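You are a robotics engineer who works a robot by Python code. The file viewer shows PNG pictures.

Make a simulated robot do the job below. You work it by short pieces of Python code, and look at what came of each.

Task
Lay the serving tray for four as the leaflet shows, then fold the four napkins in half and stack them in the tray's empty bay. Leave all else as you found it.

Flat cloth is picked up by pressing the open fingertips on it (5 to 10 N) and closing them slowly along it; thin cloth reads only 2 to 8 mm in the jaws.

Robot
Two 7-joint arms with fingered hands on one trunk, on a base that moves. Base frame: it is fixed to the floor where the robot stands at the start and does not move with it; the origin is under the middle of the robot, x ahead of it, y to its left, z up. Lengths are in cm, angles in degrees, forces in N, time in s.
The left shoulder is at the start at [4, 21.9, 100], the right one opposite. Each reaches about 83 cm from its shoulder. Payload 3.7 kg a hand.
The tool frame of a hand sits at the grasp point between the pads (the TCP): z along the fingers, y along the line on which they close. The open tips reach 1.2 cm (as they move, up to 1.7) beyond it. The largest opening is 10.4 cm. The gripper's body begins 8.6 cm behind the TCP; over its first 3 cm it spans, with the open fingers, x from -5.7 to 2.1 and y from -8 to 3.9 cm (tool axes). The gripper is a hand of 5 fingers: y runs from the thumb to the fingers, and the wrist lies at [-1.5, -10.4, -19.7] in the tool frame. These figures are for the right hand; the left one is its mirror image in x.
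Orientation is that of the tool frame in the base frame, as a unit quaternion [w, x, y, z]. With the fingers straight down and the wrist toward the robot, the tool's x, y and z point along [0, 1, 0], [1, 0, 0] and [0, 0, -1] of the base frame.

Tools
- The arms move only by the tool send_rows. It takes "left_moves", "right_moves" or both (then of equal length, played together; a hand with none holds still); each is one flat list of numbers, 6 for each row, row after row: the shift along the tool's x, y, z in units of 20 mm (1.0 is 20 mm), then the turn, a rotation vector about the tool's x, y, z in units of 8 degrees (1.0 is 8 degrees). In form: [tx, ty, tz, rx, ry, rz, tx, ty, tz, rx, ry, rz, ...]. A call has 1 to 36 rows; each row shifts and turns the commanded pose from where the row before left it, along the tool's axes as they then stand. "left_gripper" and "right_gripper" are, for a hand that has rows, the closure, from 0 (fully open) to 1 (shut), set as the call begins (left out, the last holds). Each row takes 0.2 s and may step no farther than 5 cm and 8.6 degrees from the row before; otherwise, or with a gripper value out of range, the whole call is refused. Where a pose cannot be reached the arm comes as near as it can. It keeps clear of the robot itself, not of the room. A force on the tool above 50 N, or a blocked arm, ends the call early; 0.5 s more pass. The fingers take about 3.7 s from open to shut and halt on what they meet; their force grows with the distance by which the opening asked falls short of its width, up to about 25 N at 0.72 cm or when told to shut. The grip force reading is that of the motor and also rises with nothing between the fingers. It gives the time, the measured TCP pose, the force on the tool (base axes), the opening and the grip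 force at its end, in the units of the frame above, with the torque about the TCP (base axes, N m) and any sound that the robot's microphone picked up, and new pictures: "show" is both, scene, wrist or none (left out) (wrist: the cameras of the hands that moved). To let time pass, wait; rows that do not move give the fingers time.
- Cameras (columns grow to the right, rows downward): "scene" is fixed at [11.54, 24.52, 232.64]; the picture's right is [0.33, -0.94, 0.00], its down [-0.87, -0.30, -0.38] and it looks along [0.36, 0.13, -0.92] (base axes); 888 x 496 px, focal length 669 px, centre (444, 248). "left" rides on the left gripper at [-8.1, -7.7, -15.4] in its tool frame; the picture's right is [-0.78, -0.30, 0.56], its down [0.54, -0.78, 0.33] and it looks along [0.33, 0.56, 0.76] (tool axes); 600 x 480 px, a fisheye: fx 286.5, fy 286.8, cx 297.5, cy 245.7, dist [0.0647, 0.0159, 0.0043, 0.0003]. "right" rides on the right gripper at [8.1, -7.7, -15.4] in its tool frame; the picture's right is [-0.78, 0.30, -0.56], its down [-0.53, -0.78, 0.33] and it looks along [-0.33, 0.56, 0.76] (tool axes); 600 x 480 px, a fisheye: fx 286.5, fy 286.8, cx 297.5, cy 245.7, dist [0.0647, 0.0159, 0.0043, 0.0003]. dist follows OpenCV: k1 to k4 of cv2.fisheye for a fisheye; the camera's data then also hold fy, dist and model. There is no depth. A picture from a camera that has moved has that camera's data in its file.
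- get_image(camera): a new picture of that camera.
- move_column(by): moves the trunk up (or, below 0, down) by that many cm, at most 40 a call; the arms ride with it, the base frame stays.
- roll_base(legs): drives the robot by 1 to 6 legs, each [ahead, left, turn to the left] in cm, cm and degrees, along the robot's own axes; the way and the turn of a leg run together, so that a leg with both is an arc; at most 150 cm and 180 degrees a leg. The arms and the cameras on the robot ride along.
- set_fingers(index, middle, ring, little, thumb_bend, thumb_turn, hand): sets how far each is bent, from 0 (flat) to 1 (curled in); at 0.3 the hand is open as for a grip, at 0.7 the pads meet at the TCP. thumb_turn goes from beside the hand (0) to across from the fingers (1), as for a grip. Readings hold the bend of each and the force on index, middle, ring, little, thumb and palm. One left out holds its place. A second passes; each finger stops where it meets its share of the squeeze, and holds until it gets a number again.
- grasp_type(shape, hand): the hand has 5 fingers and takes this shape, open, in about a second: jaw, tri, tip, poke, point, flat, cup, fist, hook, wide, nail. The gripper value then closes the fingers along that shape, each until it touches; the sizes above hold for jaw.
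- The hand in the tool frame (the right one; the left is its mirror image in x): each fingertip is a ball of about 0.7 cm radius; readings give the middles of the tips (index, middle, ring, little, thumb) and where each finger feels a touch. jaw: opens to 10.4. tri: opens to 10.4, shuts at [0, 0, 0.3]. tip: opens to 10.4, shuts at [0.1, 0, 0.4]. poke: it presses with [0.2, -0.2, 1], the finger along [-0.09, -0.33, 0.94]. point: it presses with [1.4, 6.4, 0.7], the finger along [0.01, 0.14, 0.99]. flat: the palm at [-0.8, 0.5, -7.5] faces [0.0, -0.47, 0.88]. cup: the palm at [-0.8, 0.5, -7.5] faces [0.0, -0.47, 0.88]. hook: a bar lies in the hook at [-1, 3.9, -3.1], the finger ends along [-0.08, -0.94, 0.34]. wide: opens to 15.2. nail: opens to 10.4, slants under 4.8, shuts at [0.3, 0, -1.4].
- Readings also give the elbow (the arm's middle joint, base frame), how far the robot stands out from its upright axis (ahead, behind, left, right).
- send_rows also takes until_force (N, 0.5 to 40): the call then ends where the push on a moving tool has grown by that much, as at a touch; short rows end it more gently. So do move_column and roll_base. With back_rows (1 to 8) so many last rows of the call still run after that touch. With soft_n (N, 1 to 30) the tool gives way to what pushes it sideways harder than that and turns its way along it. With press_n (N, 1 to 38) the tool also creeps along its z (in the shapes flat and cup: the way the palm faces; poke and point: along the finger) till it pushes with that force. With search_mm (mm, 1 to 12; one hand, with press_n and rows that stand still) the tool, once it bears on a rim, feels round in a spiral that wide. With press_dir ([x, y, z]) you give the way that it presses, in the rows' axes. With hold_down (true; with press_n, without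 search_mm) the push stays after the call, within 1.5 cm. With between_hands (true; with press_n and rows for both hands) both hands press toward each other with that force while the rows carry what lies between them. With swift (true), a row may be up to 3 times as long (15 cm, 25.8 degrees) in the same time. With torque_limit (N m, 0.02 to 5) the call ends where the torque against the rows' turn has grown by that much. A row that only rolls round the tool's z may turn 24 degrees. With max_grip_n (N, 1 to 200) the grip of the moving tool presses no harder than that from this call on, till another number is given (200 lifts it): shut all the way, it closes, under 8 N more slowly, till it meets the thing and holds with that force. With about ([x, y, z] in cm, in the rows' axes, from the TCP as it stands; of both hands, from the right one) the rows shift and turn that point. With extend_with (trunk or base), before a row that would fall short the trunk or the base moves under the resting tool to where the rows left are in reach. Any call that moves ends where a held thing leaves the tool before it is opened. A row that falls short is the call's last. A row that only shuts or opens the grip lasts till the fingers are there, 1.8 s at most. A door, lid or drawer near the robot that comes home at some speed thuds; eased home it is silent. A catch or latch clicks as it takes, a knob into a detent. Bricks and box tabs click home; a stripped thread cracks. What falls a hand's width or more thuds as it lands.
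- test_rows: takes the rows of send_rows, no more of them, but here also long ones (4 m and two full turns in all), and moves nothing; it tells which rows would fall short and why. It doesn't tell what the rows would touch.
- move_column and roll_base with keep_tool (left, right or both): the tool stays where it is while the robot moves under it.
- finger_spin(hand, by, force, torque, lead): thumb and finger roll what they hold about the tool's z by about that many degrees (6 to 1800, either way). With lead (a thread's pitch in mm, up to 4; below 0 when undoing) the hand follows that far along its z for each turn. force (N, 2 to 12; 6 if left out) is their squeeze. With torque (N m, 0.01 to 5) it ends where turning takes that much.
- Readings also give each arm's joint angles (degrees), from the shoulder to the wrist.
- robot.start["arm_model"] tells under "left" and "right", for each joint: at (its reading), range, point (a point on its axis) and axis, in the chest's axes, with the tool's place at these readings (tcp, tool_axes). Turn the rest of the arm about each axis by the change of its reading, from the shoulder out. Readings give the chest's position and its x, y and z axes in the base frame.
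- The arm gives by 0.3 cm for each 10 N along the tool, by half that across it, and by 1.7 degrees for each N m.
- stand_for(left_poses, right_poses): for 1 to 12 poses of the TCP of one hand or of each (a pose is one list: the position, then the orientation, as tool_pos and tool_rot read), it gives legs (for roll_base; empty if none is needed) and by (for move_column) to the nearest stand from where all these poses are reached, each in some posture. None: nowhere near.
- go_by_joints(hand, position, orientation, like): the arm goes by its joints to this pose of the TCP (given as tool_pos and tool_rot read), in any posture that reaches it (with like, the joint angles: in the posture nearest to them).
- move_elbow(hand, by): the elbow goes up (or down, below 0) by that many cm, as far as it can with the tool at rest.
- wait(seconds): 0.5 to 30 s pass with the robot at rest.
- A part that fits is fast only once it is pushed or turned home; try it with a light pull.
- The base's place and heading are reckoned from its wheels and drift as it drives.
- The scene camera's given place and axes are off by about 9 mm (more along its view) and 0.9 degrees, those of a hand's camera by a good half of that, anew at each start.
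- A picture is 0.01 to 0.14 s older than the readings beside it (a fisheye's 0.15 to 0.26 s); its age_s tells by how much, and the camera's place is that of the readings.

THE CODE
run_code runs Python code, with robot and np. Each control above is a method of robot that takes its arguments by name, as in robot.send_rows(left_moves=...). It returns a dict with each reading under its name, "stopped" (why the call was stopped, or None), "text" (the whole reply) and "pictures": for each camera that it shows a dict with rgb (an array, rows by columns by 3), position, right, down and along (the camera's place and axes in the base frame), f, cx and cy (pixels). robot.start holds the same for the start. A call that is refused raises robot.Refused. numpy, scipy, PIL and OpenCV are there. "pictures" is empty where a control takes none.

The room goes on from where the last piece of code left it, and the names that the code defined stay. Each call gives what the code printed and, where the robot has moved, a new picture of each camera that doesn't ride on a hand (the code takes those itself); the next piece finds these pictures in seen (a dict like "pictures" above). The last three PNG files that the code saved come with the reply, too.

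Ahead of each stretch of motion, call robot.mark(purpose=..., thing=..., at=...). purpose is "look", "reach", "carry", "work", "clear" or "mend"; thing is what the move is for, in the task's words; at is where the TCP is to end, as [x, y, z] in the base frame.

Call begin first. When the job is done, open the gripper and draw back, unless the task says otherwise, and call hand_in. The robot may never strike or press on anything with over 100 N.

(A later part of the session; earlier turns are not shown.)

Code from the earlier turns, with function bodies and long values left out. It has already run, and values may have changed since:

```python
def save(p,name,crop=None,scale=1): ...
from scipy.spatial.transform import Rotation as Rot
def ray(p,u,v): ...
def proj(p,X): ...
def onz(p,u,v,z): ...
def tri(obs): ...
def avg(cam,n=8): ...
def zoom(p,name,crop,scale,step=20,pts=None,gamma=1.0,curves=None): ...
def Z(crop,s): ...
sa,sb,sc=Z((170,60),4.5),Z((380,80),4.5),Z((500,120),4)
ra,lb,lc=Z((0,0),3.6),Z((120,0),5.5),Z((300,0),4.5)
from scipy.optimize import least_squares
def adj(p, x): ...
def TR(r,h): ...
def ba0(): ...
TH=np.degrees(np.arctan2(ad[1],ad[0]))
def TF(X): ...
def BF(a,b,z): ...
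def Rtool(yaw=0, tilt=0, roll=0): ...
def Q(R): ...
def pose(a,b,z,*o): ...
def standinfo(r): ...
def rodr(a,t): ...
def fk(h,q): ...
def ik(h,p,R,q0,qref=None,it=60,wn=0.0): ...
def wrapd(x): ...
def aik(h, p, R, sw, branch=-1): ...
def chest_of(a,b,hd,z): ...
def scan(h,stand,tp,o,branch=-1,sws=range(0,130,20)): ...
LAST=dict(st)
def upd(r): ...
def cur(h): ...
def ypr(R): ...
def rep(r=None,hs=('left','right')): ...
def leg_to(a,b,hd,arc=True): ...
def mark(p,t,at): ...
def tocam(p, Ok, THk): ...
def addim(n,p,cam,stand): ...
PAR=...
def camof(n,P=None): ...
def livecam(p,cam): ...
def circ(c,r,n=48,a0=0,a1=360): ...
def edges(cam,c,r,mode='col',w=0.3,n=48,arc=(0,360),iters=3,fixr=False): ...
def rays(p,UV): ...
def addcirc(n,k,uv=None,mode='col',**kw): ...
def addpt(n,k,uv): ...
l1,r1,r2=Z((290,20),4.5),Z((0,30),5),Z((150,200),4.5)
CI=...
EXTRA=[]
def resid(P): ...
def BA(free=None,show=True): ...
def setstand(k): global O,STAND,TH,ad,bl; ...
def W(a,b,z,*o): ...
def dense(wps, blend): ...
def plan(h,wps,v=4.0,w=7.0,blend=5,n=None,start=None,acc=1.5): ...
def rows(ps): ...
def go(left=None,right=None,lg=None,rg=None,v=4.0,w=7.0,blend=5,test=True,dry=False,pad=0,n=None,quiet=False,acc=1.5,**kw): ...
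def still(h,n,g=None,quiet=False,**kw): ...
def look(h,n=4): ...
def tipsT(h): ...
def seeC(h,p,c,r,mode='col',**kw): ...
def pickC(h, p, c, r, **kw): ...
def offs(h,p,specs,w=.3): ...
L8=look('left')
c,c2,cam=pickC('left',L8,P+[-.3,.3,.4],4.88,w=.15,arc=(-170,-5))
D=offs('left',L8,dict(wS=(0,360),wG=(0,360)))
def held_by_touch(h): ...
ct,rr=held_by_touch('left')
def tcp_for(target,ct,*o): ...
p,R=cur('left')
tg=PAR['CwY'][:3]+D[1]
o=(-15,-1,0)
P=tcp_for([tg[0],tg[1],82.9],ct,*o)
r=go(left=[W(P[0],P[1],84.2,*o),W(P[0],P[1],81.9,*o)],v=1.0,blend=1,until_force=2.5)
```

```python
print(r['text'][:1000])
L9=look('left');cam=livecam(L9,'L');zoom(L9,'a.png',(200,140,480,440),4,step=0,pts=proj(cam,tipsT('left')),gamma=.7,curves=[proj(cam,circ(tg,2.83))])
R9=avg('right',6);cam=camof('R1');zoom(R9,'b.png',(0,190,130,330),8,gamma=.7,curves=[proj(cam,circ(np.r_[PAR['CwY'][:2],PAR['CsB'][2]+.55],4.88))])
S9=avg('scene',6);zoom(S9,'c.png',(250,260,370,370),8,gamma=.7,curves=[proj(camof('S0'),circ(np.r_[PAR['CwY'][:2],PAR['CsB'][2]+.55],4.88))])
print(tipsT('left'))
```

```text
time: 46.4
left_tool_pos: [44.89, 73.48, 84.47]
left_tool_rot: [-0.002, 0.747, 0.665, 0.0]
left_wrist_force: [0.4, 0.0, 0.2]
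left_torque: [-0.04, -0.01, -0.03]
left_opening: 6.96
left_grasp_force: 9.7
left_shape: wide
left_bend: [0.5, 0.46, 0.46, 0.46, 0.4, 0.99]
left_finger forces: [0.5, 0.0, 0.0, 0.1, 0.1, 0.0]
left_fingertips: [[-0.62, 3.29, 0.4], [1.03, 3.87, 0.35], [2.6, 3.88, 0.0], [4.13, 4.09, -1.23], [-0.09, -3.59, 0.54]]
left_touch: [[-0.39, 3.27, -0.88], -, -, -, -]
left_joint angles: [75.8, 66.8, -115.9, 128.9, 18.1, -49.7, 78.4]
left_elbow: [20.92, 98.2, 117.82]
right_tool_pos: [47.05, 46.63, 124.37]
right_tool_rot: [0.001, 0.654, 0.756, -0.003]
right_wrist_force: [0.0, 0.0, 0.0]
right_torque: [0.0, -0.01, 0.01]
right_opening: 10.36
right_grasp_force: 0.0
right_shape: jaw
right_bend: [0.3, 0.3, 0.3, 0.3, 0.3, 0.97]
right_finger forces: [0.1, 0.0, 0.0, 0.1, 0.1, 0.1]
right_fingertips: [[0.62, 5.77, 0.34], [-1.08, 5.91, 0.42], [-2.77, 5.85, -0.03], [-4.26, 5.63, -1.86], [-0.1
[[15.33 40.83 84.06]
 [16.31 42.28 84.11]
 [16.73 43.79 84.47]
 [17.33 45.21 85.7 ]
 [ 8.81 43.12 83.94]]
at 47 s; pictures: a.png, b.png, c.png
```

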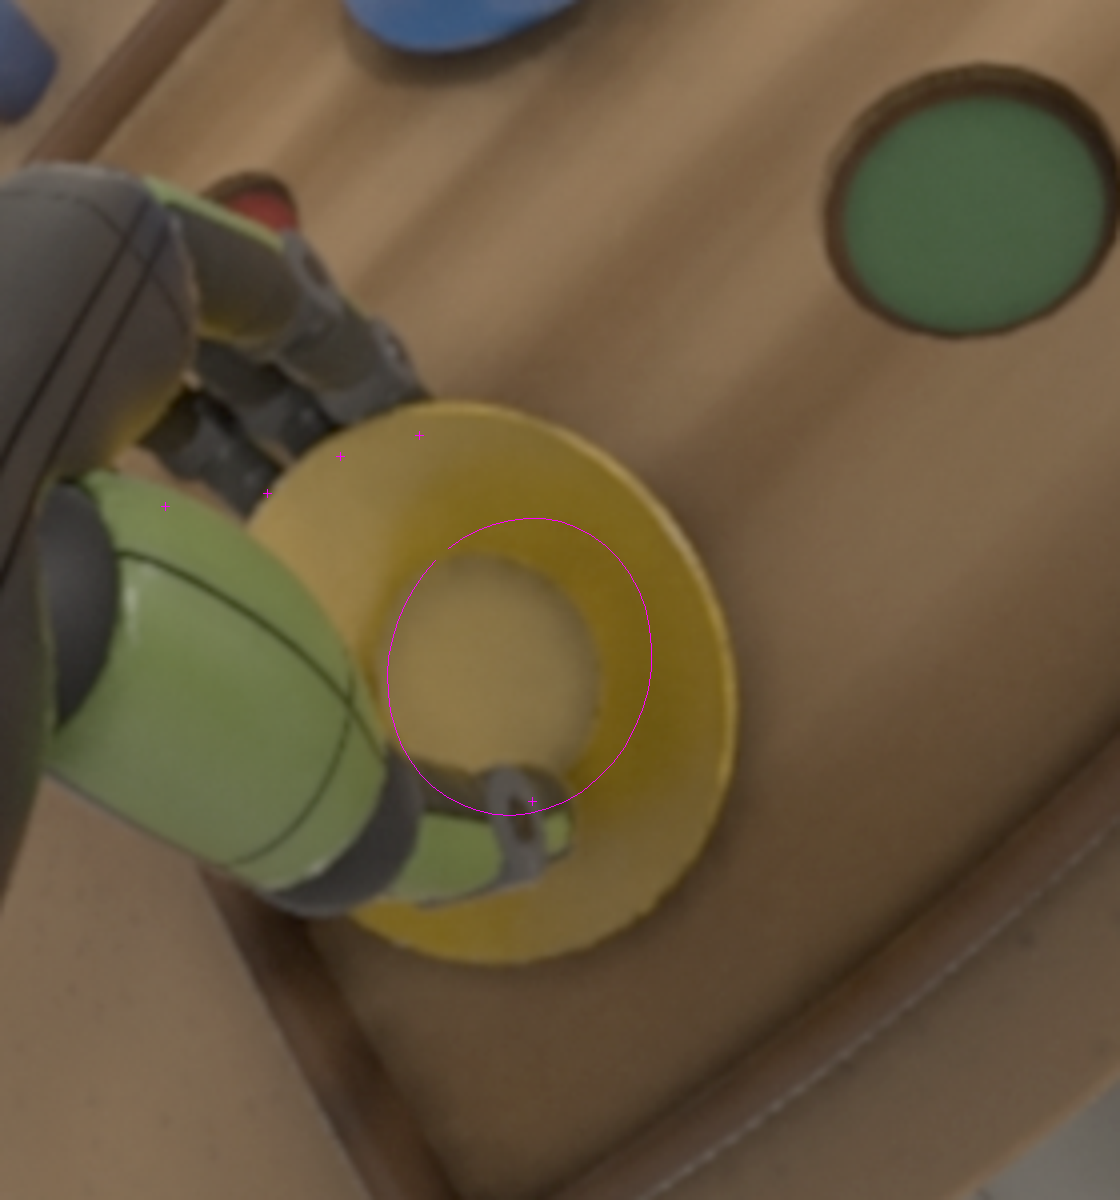

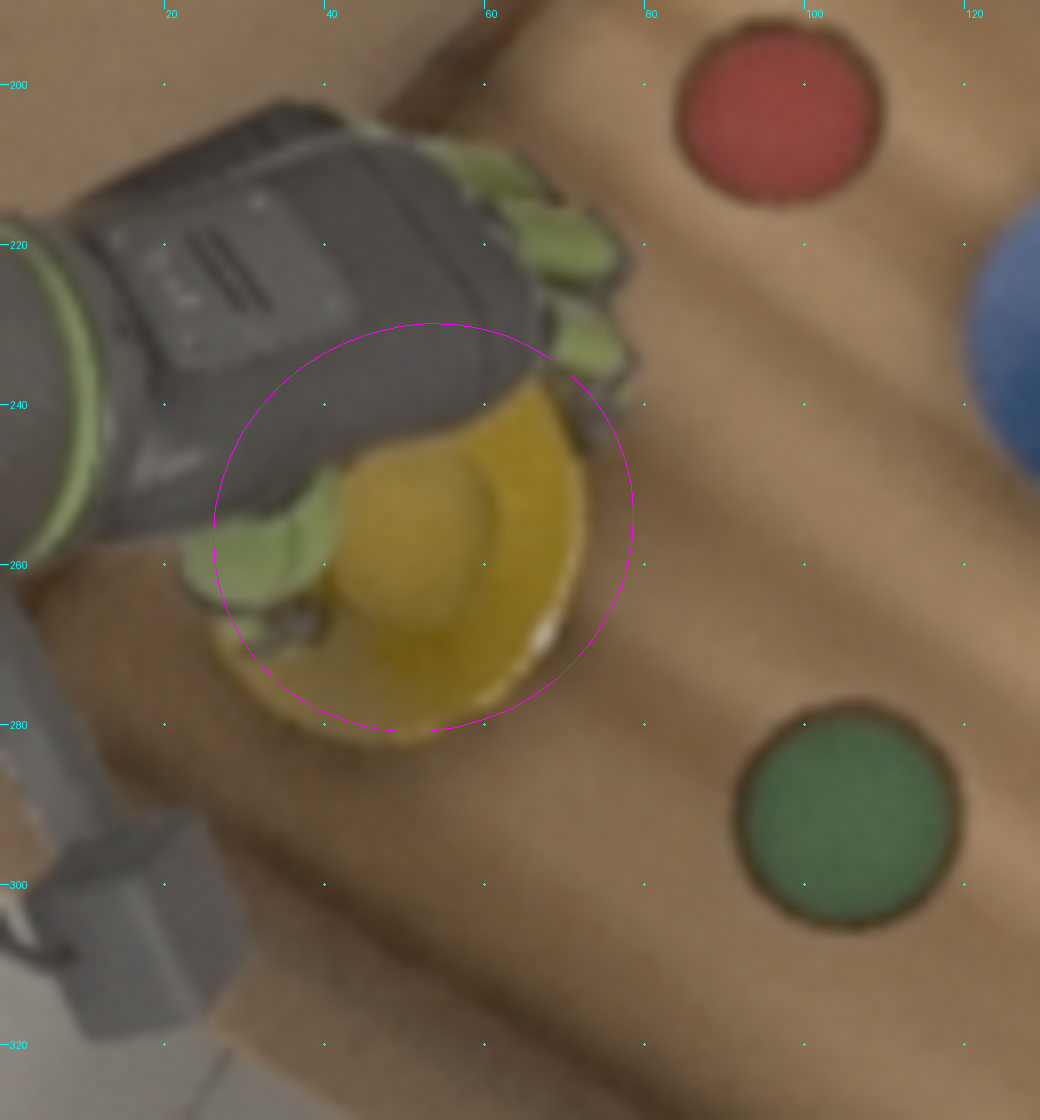

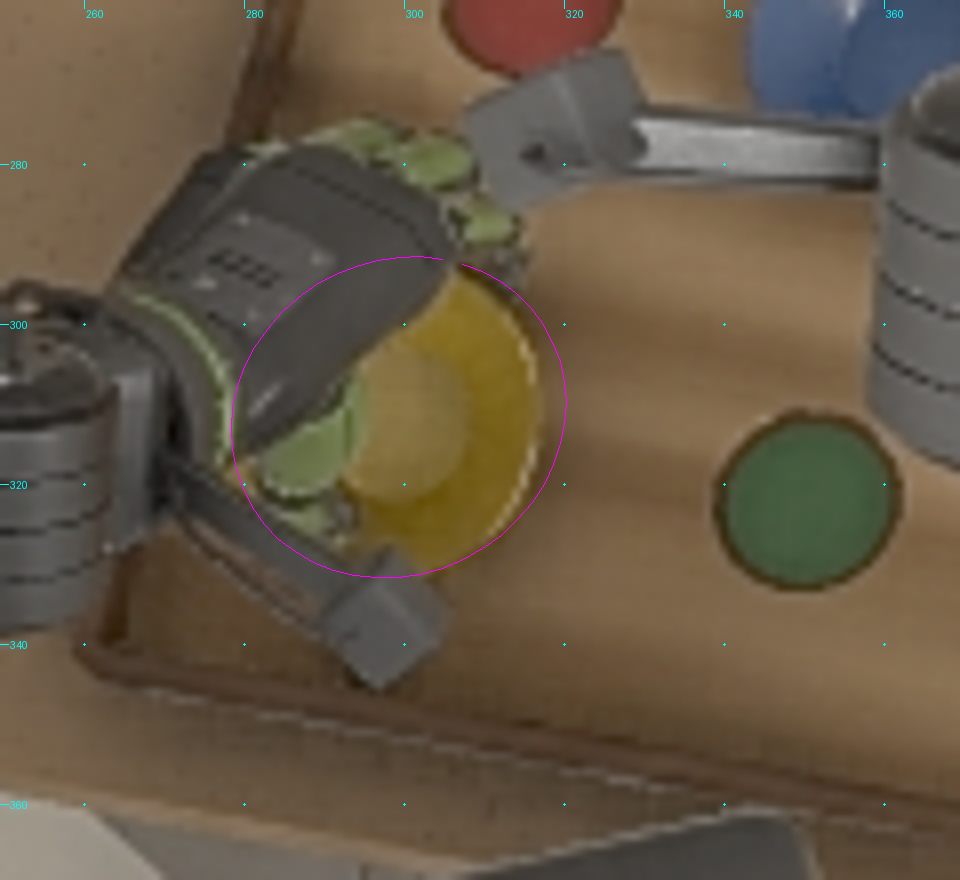

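```python
mark('mend','yellow saucer',(12.3,42.3,84.5))
r=still('left',1,g=0.2);print(r['left_fingertips'])
L9=look('left');c,c2,cam=pickC('left',L9,(tg[0]-.3,tg[1]+.3,82.9),4.9,w=.2,arc=(-190,20));print(tg)
zoom(L9,'a.png',(200,140,480,440),4,step=0,pts=proj(cam,tipsT('left')),gamma=.7,curves=[proj(cam,circ(np.r_[tg[:2],82.9],4.9))])
R9=avg('right',6);cam=camof('R1');zoom(R9,'b.png',(0,190,130,330),8,gamma=.7,curves=[proj(cam,circ(np.r_[PAR['CwY'][:2],PAR['CsB'][2]+.55],4.9))])
```

```text
t 47.8 stopped None base [10.92, 45.62, 8.5] chest [-25.1   19.93 122.09] []
  left [12.3  42.3  84.51] [-14.93  -0.09   0.24] F [-0.1, 0.1, 0.1] open 12.21 gf 0.1 ff [0.0, 0.1, 0.0, 0.0, 0.0, 0.1] q [75.8, 66.8, -115.9, 128.9, 18.1, -49.8, 78.4] elb [ -7.88  70.21 117.91]
[[-0.62, 6.72, -0.16], [1.08, 6.81, -0.16], [2.69, 6.7, -0.48], [4.32, 6.52, -2.57], [0.04, -6.9, -0.26]]
seen [12.15 43.05 82.9 ] 4.98 1.0 by size [12.01 42.96 83.17]
[12.08 42.82 81.38]
at 48 s; pictures: scene, a.png, b.png
```

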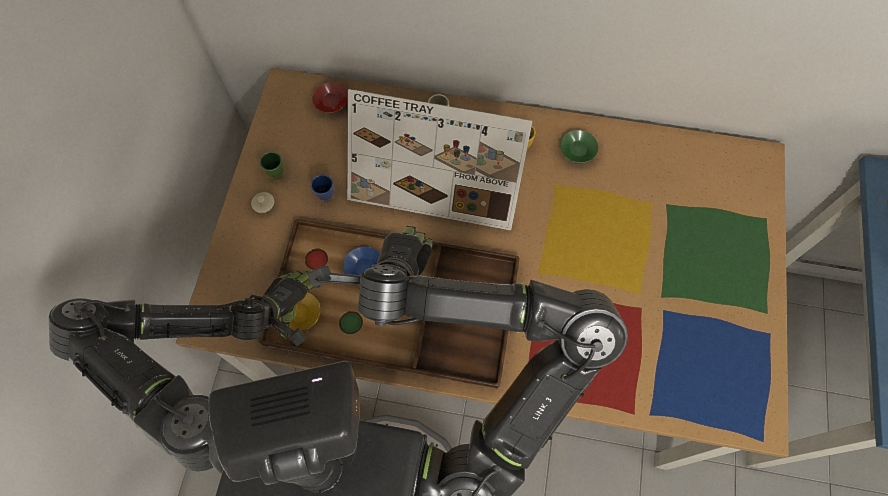

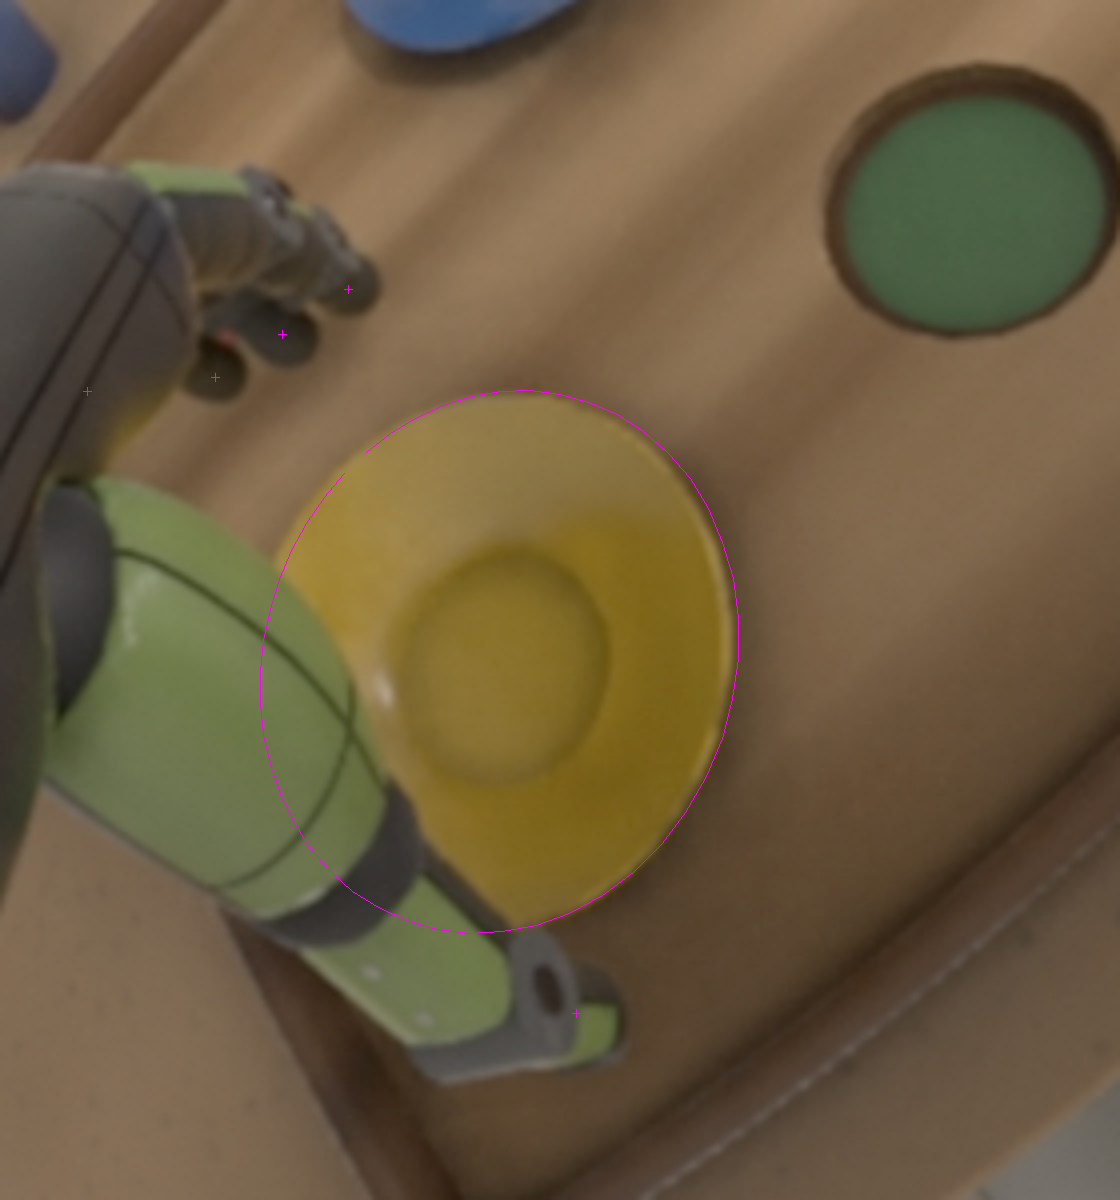

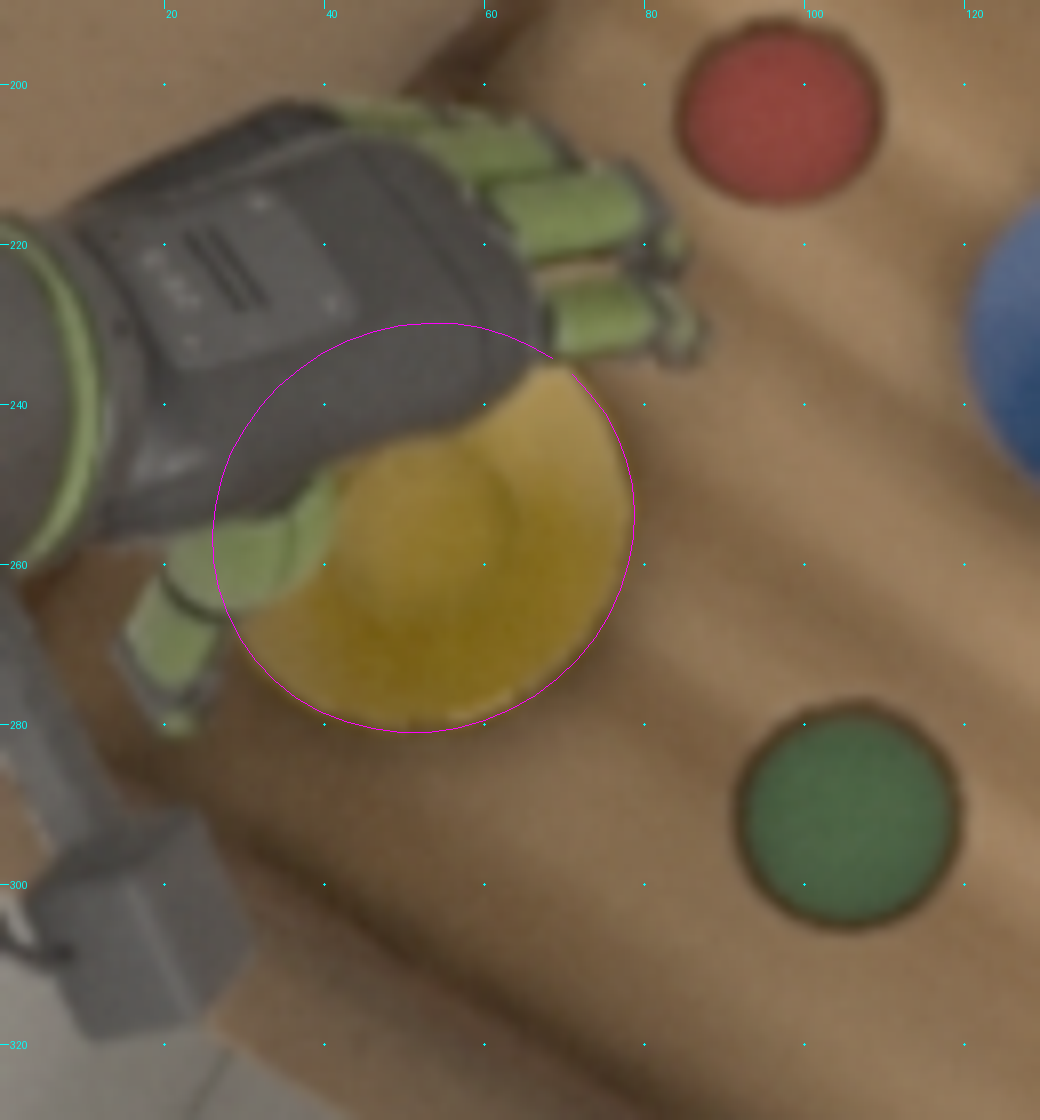

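```python
def standinfo(r):
    if not r.get('legs'): return r['text']
    x,y,h=LAST['robot x, y, heading']
    for f,l,t in r['legs']:
        c,s=np.cos(np.radians(h)),np.sin(np.radians(h)); x+=c*f-s*l;y+=s*f+c*l;h+=t
    return r['legs'],r['by'],TF([x,y,0]),round(h-TH,1)
print(standinfo(robot.stand_for(left_poses=[pose(72.3,50.7,82,0,0)],right_poses=[pose(68.7,-17,82,0,0)])))
for a in (66,70,73,76,79,82):
    print(a,standinfo(robot.stand_for(left_poses=[pose(a,42,82,0,0)],right_poses=[pose(a,-2,82,0,0)])),standinfo(robot.stand_for(left_poses=[pose(a,42,82,0,0)])),standinfo(robot.stand_for(right_poses=[pose(a,-2,82,0,0)])))
for br in(-1,1):
    print(br,scan('right',(3,20,-4,122),(68.7,-17,82),(0,),br,range(0,160,20)),scan('right',(-25,20,0,122),(12,30.7,83),(40,),br,range(0,160,20)),scan('right',(-25,20,0,122),(20,-18,100),(0,),br,range(0,160,20)))
cam=camof('L1');print('red cup',onz(cam,*l1(449,87),86.6),'plate',onz(cam,*l1(516,195),80.4))
print(PAR['PlfTL'],PAR['PlfBL'],PAR['PlfBR'],PAR['PcupB'],PAR['PcupG'],PAR['CsR'],PAR['CsG'],PAR['PtabFL'])
print('plateR',onz(camof('R0'),*ra(714,27),80.4),'bowl',onz(camof('S0'),*sb(264,108),86.3))
```

```text
([[30.0, 0.0, 0.0]], 0.0, array([ 4.68, 19.72,  0.  ]), np.float64(0.2))
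66 ([[30.0, 0.0, 0.0]], 0.0, array([ 4.68, 19.72,  0.  ]), np.float64(0.2)) ([[22.5, 0.0, 0.0], [0.0, 0.0, -30.0]], 0.0, array([-2.82, 19.69,  0.  ]), np.float64(-29.8)) ([[22.5, 0.0, 0.0], [0.0, 0.0, 30.0]], 0.0, array([-2.82, 19.69,  0.  ]), np.float64(30.2))
70 ([[30.0, 0.0, 0.0]], 0.0, array([ 4.68, 19.72,  0.  ]), np.float64(0.2)) ([[22.5, 7.5, 0.0], [0.0, 0.0, -30.0]], -10.0, array([-2.85, 27.19,  0.  ]), np.float64(-29.8)) ([[22.5, -7.5, 0.0], [0.0, 0.0, 30.0]], -10.0, array([-2.79, 12.19,  0.  ]), np.float64(30.2))
73 ([[30.0, 0.0, 0.0]], 0.0, array([ 4.68, 19.72,  0.  ]), np.float64(0.2)) ([[22.5, 7.5, 0.0], [0.0, 0.0, -30.0]], -10.0, array([-2.85, 27.19,  0.  ]), np.float64(-29.8)) ([[22.5, -7.5, 0.0], [0.0, 0.0, 30.0]], -10.0, array([-2.79, 12.19,  0.  ]), np.float64(30.2))
76 legs: None
by: None ([[22.5, 7.5, 0.0], [0.0, 0.0, -30.0]], -10.0, array([-2.85, 27.19,  0.  ]), np.float64(-29.8)) ([[22.5, -7.5, 0.0], [0.0, 0.0, 30.0]], -10.0, array([-2.79, 12.19,  0.  ]), np.float64(30.2))
79 legs: None
by: None ([[22.5, 7.5, 0.0], [0.0, 0.0, -30.0]], -10.0, array([-2.85, 27.19,  0.  ]), np.float64(-29.8)) ([[22.5, -7.5, 0.0], [0.0, 0.0, 30.0]], -10.0, array([-2.79, 12.19,  0.  ]), np.float64(30.2))
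82 legs: None
by: None legs: None
by: None legs: None
by: None
-1 [34, 37, 37, 37, 37, 37, 24, 3] [7, 19, 27, 33, 35, 32, 25, 12] [4, 13, 26, 27, 27, 27, 26, 10]
1 [-1, 3, -4, -6, -1, 1, -2, -2] [-8, -15, -7, 1, 8, 12, 15, 12] [1, -2, 11, 21, 27, 27, 26, 10]
red cup [68.18 37.55 86.6 ] plate [62.65 38.33 80.4 ]
[ 58.27  38.76 106.8 ] [43.04 39.09 80.84] [41.99 -2.94 80.87] [43.44 44.77 86.65] [47.55 59.09 86.59] [71.71 50.43 82.27  4.85] [ 68.07 -16.87  82.27   4.86] [79.39 69.82 80.4 ]
plateR [61.79 -3.26 80.4 ] bowl [71.78 20.81 86.3 ]
at 48 s; pictures: scene
```

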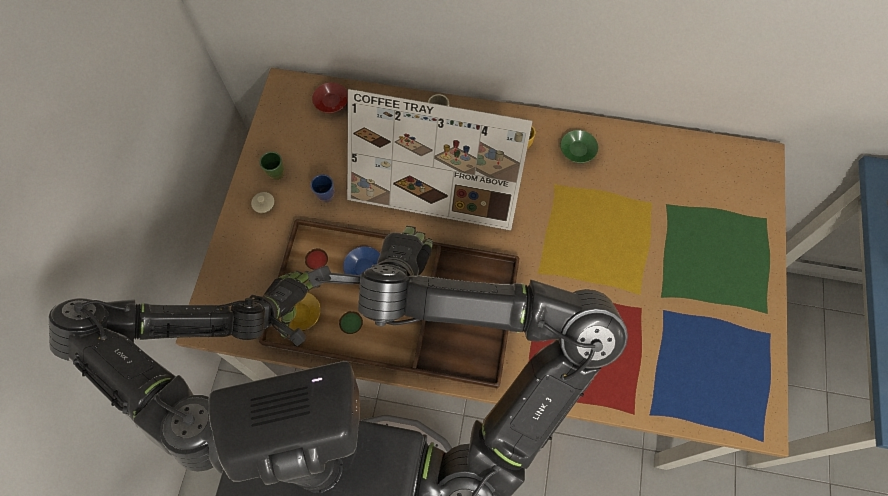

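```python
cam=camof('L1');print('wall',onz(cam,*l1(300,850),0),onz(cam,*l1(340,822),0),onz(cam,*l1(430,1170),0))
def here():
    x,y,h=LAST['robot x, y, heading']; c=TF([x,y,0]); return (c[0],c[1],wrapd(h-TH))
def pre(stand,a,b,z,yaw=0,*o):
    # pose to take now so that after driving to 'stand' the tool is at (a,b,z,yaw)
    s0=here(); d=np.radians(s0[2]-stand[2]); v=np.array([a-stand[0],b-stand[1]]); Rz=np.array([[np.cos(d),-np.sin(d)],[np.sin(d),np.cos(d)]])
    v=Rz@v+s0[:2]; return (v[0],v[1],z,yaw+s0[2]-stand[2],*o)
def chest_now(): return np.array(LAST['chest position']),np.array(LAST['chest axes']).T
def qfor(h,wp,sw,br=-1):
    c,Rc_=chest_now(); return aik(h,Rc_.T@(wp[0]-c),Rc_.T@wp[1],sw,br)
SB=(3.5,20,-3)
pl=pre(SB,63,52.5,97,-5);pr=pre(SB,61,-18,99,5);print(here(),pl,pr)
print(qfor('right',W(*pr),70))
mark('reach','red saucer',(70.5,50.4,82))
r=go(left=[W(12.3,42.3,91,-15),W(*pl)],blend=4,lg=0.1)
mark('reach','green saucer',(67,-16.9,82))
wp=W(*pr)
r=upd(robot.go_by_joints(hand='right',position=[float(x) for x in wp[0]],orientation=Q(wp[1]),like=[float(x) for x in qfor('right',wp,70)[1]]));rep(r)
r=upd(robot.grasp_type(shape='wide',hand='right'))
L10=look('left');R10=look('right');save(L10,'a.png',scale=2);save(R10,'b.png',scale=2)
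```

```text
wall [86.74 84.36  0.  ] [86.88 78.12  0.  ] [40.88 88.51  0.  ]
(np.float64(-25.32153917504417), np.float64(19.601156096684786), np.float64(0.21944288183047433)) (np.float64(32.259345552486565), np.float64(55.391402170088895), 97, np.float64(-1.7805571181695257)) (np.float64(34.22180422911218), np.float64(-15.109652828701993), 99, np.float64(8.219442881830474))
(np.float64(53.72291801855381), array([ 66.93,  57.15, -61.81,  84.27,  66.41, -61.28,  17.24]))
t 50.3 stopped None base [10.92, 45.62, 8.5] chest [-25.02  19.95 122.12] []
  left [32.3  55.42 97.03] [-1.8  -0.16  0.01] F [0.2, 0.0, 0.2] open 13.65 gf 0.0 ff [0.1, 0.0, 0.0, 0.0, 0.0, 0.0] q [96.3, 61.3, -108.4, 90.1, 71.2, -45.2, 37.1] elb [ -4.55  68.69 123.41]
t 55.4 stopped None base [10.92, 45.62, 8.5] chest [-24.96  19.81 122.11] []
  left [32.27 55.29 97.01] [-1.96 -0.08  0.09] F [0.0, 0.1, 0.2] open 13.65 gf 0.0 ff [0.1, 0.0, 0.0, 0.1, 0.0, 0.0] q [96.3, 61.4, -108.4, 90.4, 70.8, -45.2, 37.4] elb [ -4.55  68.69 123.41]
  right [ 34.24 -15.05  98.98] [ 8.14 -0.09 -0.07] F [0.1, 0.0, 0.1] open 10.39 gf 0.1 ff [0.0, 0.0, 0.0, 0.0, 0.0, 0.0] q [64.9, 56.6, -58.5, 84.4, 65.2, -62.7, 16.7] elb [ -3.61 -27.65 115.1 ]
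at 56 s; pictures: scene, a.png, b.png
```

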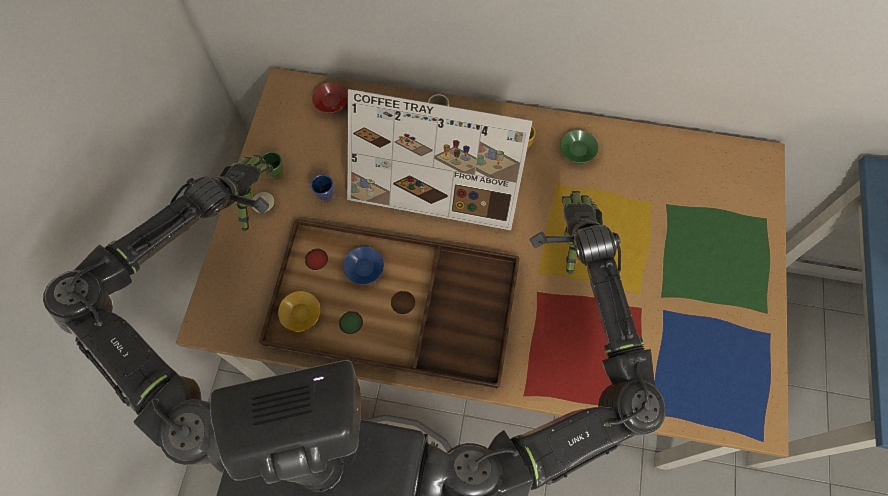

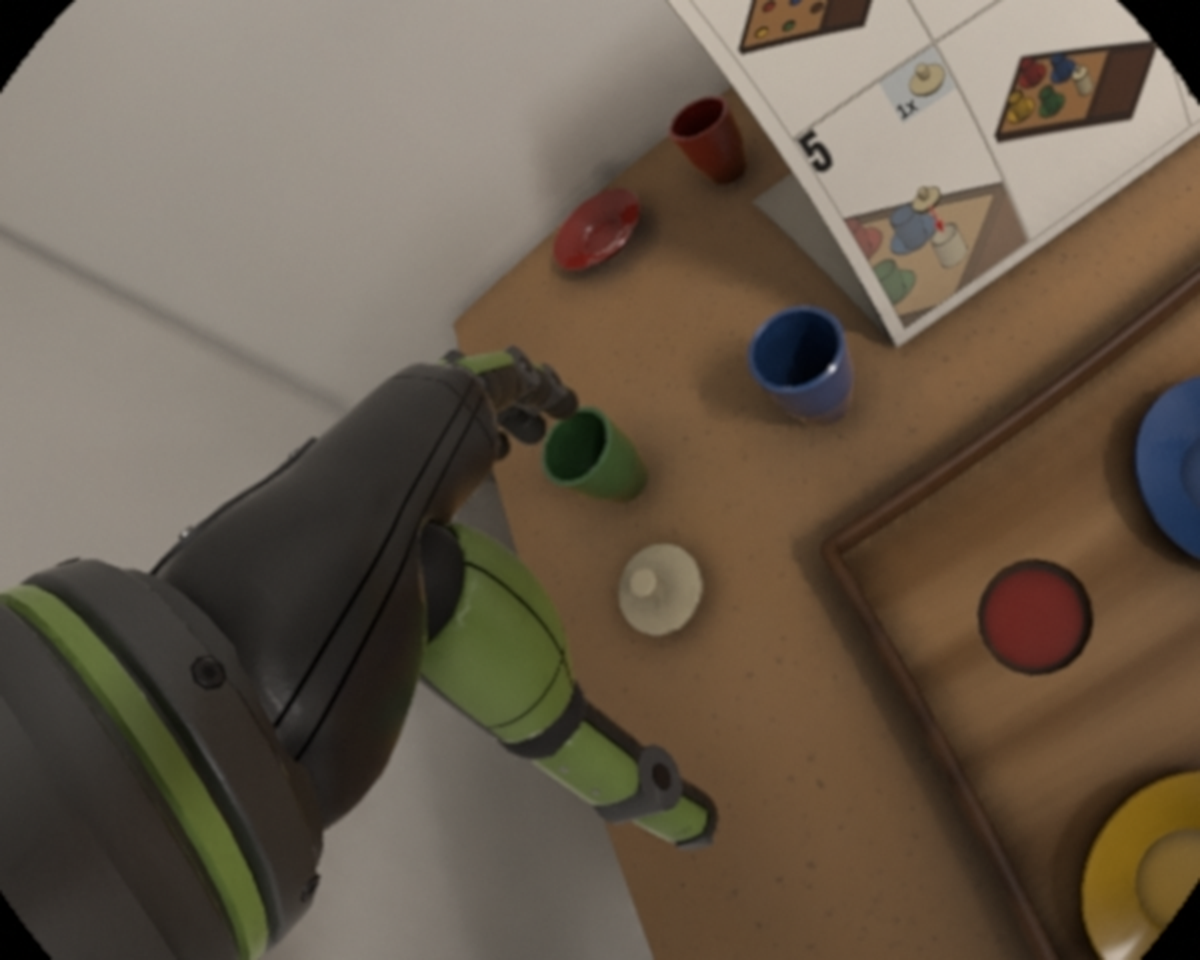

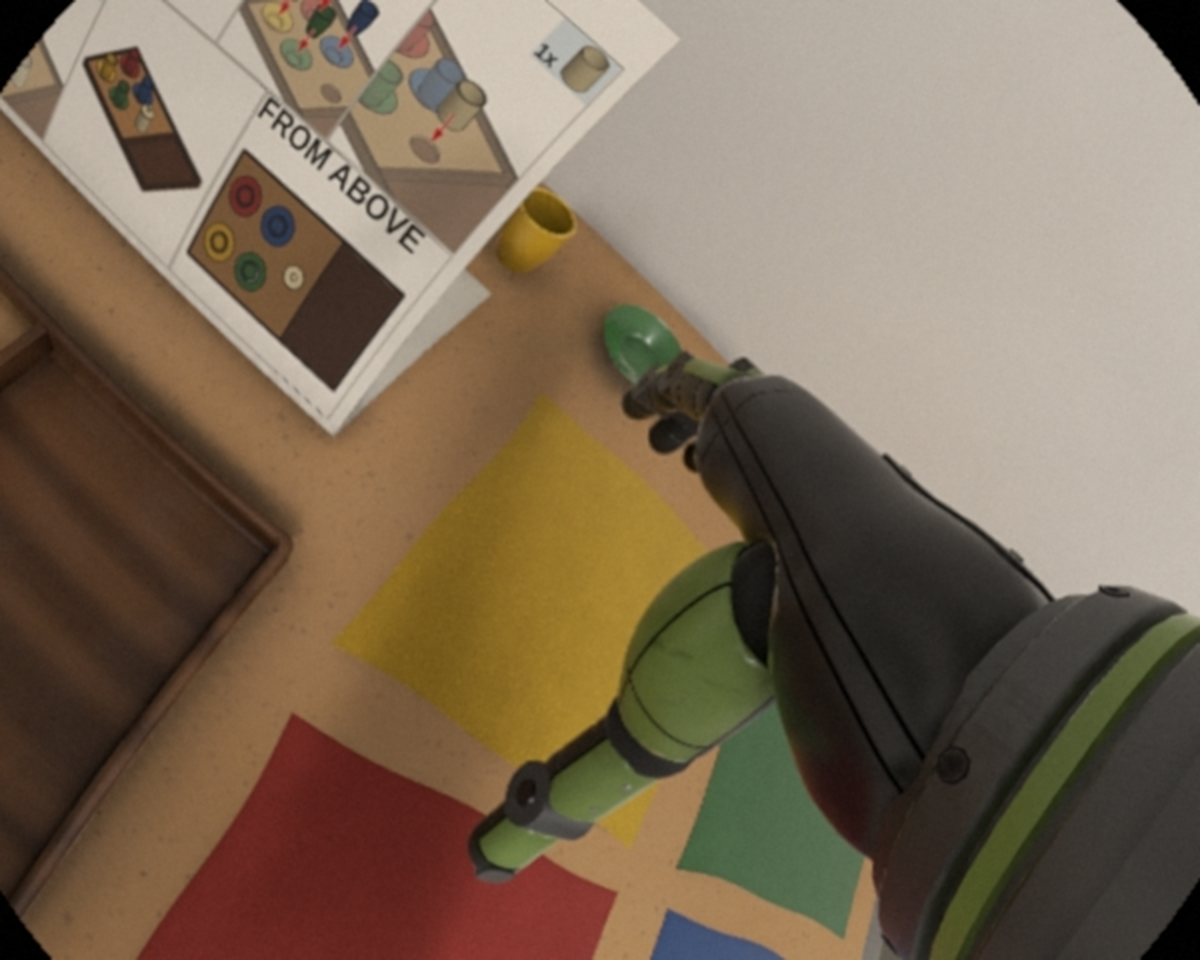

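```python
addim('L10',L10,'L',1);addim('R10',R10,'R',1);z2=Z((0,0),2)
PAR['PplL']=np.array([62.6,38.4,80.5]);PAR['PplR']=np.array([61.8,-3.2,80.5]);PAR['PcupR']=np.array([68.2,37.5,86.6]);PAR['PcupY']=np.array([67,-2.6,86.6]);PAR['PlfTR']=np.array([57.5,-3.3,106.8])
for k,uv in dict(tabFL=(454,325),lfBL=(897,347),plL=(754,203),cupR=(699,119),cupB=(798,349),cupG=(576,448),trFL=(821,546),knob=(643,582)).items(): addpt('L10',k,z2(*uv))
for k,uv in dict(lfBR=(334,437),lfTR=(680,39),plR=(491,293),cupY=(549,211),trFR=(293,540),yFL=(543,394),yNL=(334,644),rFL=(293,713),rFR=(617,892),gNL=(678,868),bFL=(667,910),yNR=(633,847),gNR=(843,938)).items(): addpt('R10',k,z2(*uv))
addpt('L1','cupR',l1(449,87));addpt('L1','plL',l1(516,195));addpt('R0','plR',ra(714,27));addpt('R1','lfTR',z2(746,349))
addcirc('L10','wR',mode='well');addcirc('L10','lid',w=.2);addcirc('L10','sR',mode='chroma',w=.2)
EXTRA.append(lambda P:[(P['PcupY'][2]-P['PcupB'][2])/.05,(P['PcupR'][2]-P['PcupB'][2])/.05,(P['PcupG'][2]-P['PcupB'][2])/.05])
BA(show=False);setstand(1)
for k in ['zt','cL','cR','cS','eL10','eR10','st1','PcupR','PcupY','PcupB','PcupG','PlfTL','PlfTR','PplL','PplR','Pknob','Clid','CsR','CsG']: print(k,PAR[k])
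mark('reach','red and green saucers',(70.5,50.4,82))
lg=leg_to(*SB);print(lg)
r=upd(robot.roll_base(legs=[lg]));rep(r);print(r['stands out'])
L11=look('left');R11=look('right');S11=avg('scene',4)
for n,p,c in(('a.png',L11,'L'),('b.png',R11,'R')):
    cam=livecam(p,c);zoom(p,n,(0,0,600,480),2,step=0,curves=[proj(cam,circ(PAR['C'+k][:3],PAR['C'+k][3])) for k in('sR','sG','lid')],pts=proj(cam,[PAR[k] for k in PAR if k[0]=='P']))
```

```text
L10 wR [25.77 42.74 81.41] 2.82 1.0
L10 lid [38.35 59.99 81.49] 2.93 1.0
L10 sR [71.87 50.66 82.27] 4.78 0.88
cost 95.85051947541264 2475
zt [80.39]
cL [-0.72  0.5  -0.26 -0.17 -0.18  0.14]
cR [ 0.63  0.09 -0.53  0.    0.22  0.08]
cS [-1.01 -0.15  0.6   0.12 -0.4   0.62]
eL10 [ 0.13 -0.06 -0.03  0.03  0.06 -0.02]
eR10 [ 0.02 -0.13  0.04 -0.03  0.1   0.04]
st1 [38.7  29.91  8.28]
PcupR [68.   37.54 86.64]
PcupY [67.36 -2.19 86.64]
PcupB [43.35 44.66 86.64]
PcupG [47.48 59.   86.63]
PlfTL [ 58.33  38.69 106.82]
PlfTR [ 56.9   -3.32 107.02]
PplL [61.53 38.64 81.23]
PplR [61.62 -3.33 80.48]
Pknob [38.32 59.62 83.74]
Clid [38.39 59.69 81.52  2.92]
CsR [71.81 50.34 82.3   4.82]
CsG [ 68.1  -16.96  82.29   4.86]
[28.710758746084306, 1.1530637331899745, -3.216492959513374]
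t 59.3 stopped None base [39.61, 50.01, 5.1] chest [  4.15  20.01 122.13] []
  left [63.21 52.25 96.98] [-4.96 -0.08  0.08] F [0.0, 0.1, 0.1] open 13.65 gf 0.0 ff [0.0, 0.0, 0.0, 0.0, 0.0, 0.0] q [96.3, 61.5, -108.4, 90.4, 70.8, -45.2, 37.4] elb [ 27.16  67.69 123.39]
  right [ 61.31 -18.13  98.99] [ 4.95 -0.09 -0.07] F [0.1, -0.1, 0.2] open 15.15 gf 0.0 ff [0.1, 0.0, 0.0, 0.0, 0.0, 0.0] q [64.9, 56.6, -58.5, 84.5, 65.2, -62.8, 16.6] elb [ 22.75 -28.58 115.11]
[69.0, 30.0, 56.0, 55.0]
at 59 s; pictures: scene, a.png, b.png
```

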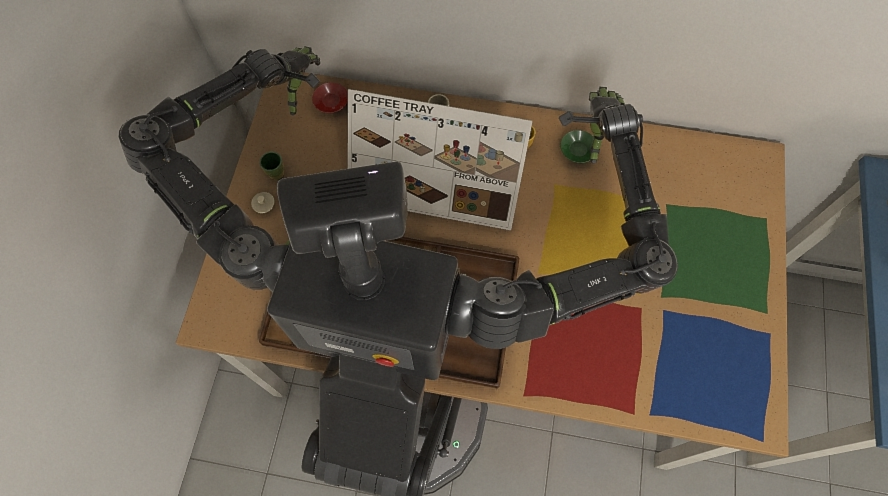

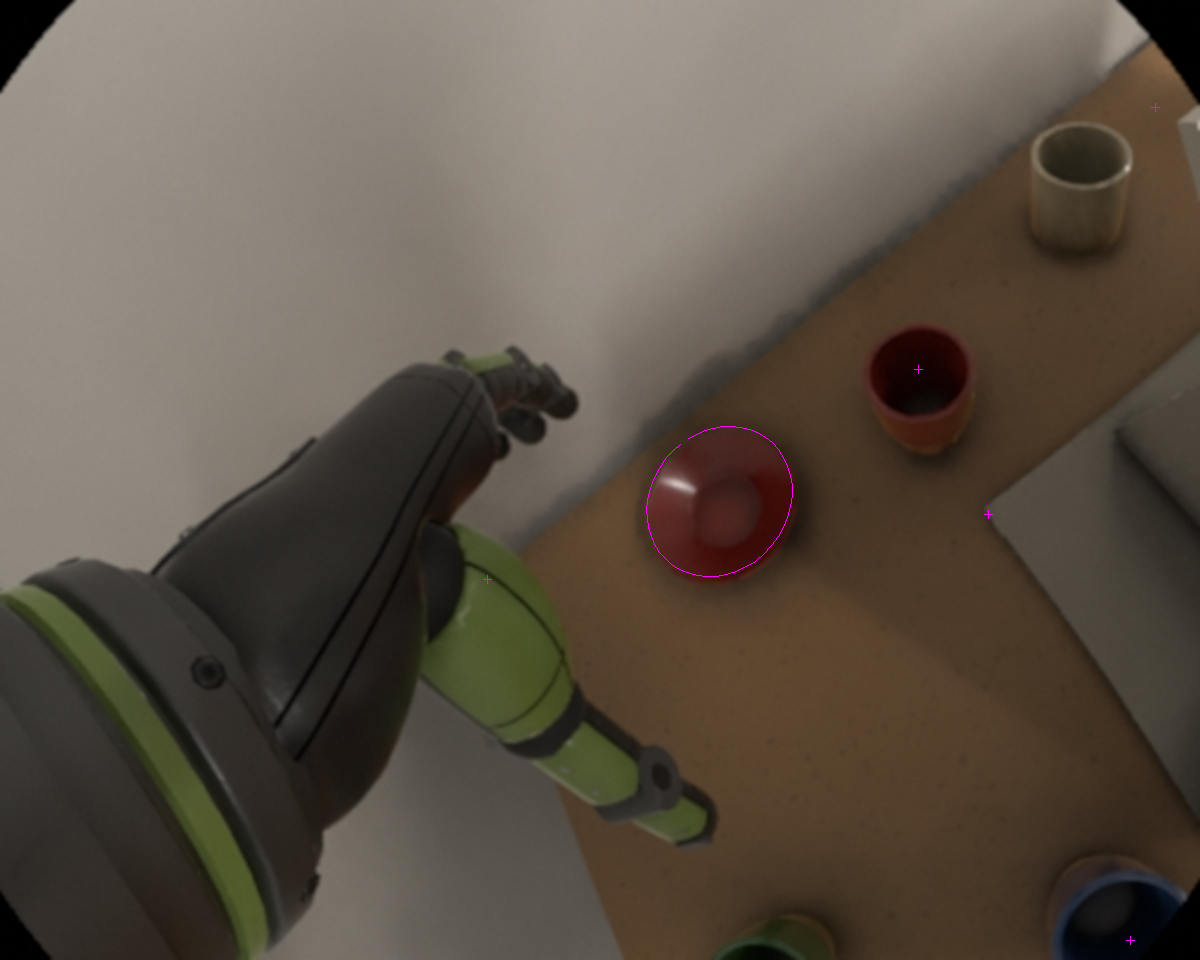

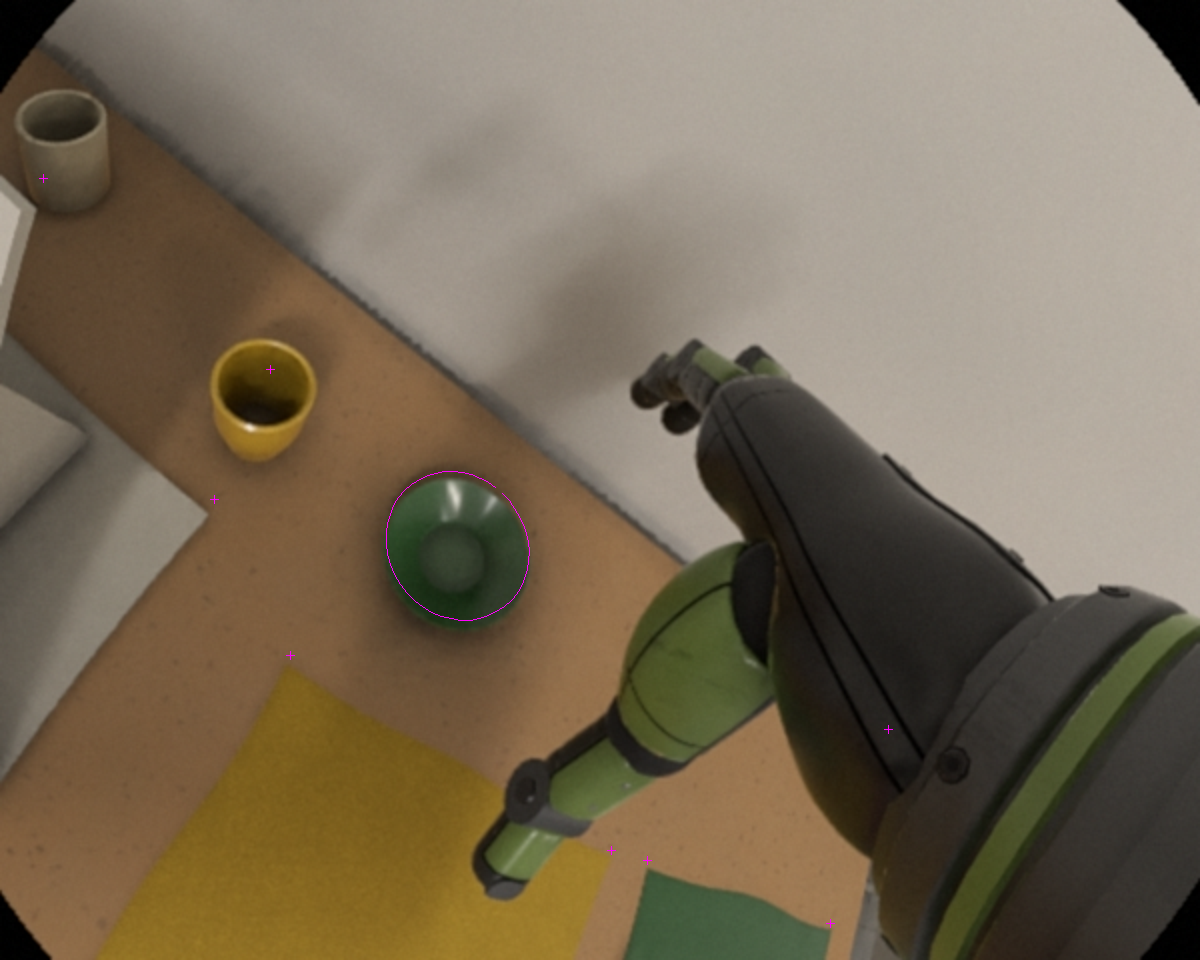

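```python
PAR['st2']=PAR['st1'].copy();addim('L11',L11,'L',2);addim('R11',R11,'R',2)
PAR['Pbowl']=np.array([71.8,20.8,86.3]);PAR['PstrL']=np.array([60,31,80.6]);PAR['PstrR']=np.array([60,4,80.6])
for k,uv in dict(cupR=(919,372),plL=(985,511),bowl=(1082,155),lfTL=(1179,121),strL=(1116,432)).items(): addpt('L11',k,z2(*uv))
for k,uv in dict(cupY=(264,383),plR=(209,516),bowl=(62,117),lfTR=(36,208),yFL=(291,664),yFR=(612,857),gFL=(647,868),gFR=(831,930),strR=(88,435)).items(): addpt('R11',k,z2(*uv))
addcirc('L11','sR',mode='chroma',w=.15);addcirc('R11','sG',mode='chroma',w=.15)
EXTRA.append(lambda P:[(P['PstrL'][2]-P['zt'][0]-.4)/.1,(P['PstrR'][2]-P['zt'][0]-.4)/.1])
BA(show=False);setstand(2)
for k in ['zt','cL','cR','eL11','eR11','st2','PcupR','PcupY','Pbowl','PlfTL','PlfTR','PplL','PplR','PstrL','PstrR','CsR','CsG']: print(k,PAR[k])
rep();print(here())
cR_,_,_=pickC('left',L11,PAR['CsR'][:3],4.88,w=.15,mode='chroma');cG_,_,_=pickC('right',R11,PAR['CsG'][:3],4.88,w=.15,mode='chroma')
cl,cr=camof('L11'),camof('R11')
zoom(L11,'a.png',(420,40,600,240),6,gamma=.7,curves=[proj(cl,circ(PAR['Pbowl'],2.7)),proj(cl,circ(PAR['Pbowl']*[1,1,0]+[0,0,80.4],2.6)),proj(cl,circ(PAR['PcupR'],2.6)),proj(cl,circ(PAR['PcupR']*[1,1,0]+[0,0,80.4],1.7))])
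zoom(R11,'b.png',(0,30,180,240),6,gamma=.7,curves=[proj(cr,circ(PAR['Pbowl'],2.7)),proj(cr,circ(PAR['Pbowl']*[1,1,0]+[0,0,80.4],2.6)),proj(cr,circ(PAR['PcupY'],2.6)),proj(cr,circ(PAR['PcupY']*[1,1,0]+[0,0,80.4],1.7))])
zoom(S11,'c.png',(230,140,560,496),3.5,gamma=.6)
```

```text
L11 sR [71.47 50.41 82.3 ] 4.86 0.94
R11 sG [ 67.6  -17.16  82.29] 4.88 1.0
cost 109.4565379437323 2613
zt [80.38]
cL [-0.72  0.5  -0.25 -0.17 -0.18  0.14]
cR [ 0.62  0.07 -0.51 -0.    0.21  0.09]
eL11 [-0.01 -0.08  0.03  0.14  0.03 -0.01]
eR11 [-0.01 -0.25  0.01  0.16 -0.01  0.04]
st2 [38.58 29.87  8.29]
PcupR [68.13 37.53 86.63]
PcupY [66.96 -2.23 86.65]
Pbowl [72.02 20.95 86.39]
PlfTL [ 58.19  38.67 106.81]
PlfTR [ 56.86  -3.36 106.88]
PplL [62.18 38.48 80.7 ]
PplR [60.96 -3.51 80.85]
PstrL [60.94 30.19 80.79]
PstrR [60.16  5.08 80.78]
CsR [71.75 50.33 82.32  4.84]
CsG [ 68.03 -16.93  82.29   4.87]
t 59.3 stopped None base [39.61, 50.01, 5.1] chest [  4.27  20.04 122.13] []
  left [63.34 52.27 96.98] [-4.97 -0.08  0.08] F [0.0, 0.1, 0.1] open 13.65 gf 0.0 ff [0.0, 0.0, 0.0, 0.0, 0.0, 0.0] q [96.3, 61.5, -108.4, 90.4, 70.8, -45.2, 37.4] elb [ 27.29  67.72 123.39]
  right [ 61.43 -18.11  98.99] [ 4.94 -0.09 -0.07] F [0.1, -0.1, 0.2] open 15.15 gf 0.0 ff [0.1, 0.0, 0.0, 0.0, 0.0, 0.0] q [64.9, 56.6, -58.5, 84.5, 65.2, -62.8, 16.6] elb [ 22.87 -28.55 115.11]
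(np.float64(3.919435481345111), np.float64(19.784457057132773), np.float64(-3.192335157810305))
seen [71.59 50.42 82.32] 4.86 0.94 by size [71.67 50.44 82.19]
seen [ 67.72 -17.12  82.29] 4.87 1.0 by size [ 67.74 -17.13  82.26]
at 59 s; pictures: a.png, b.png, c.png
```

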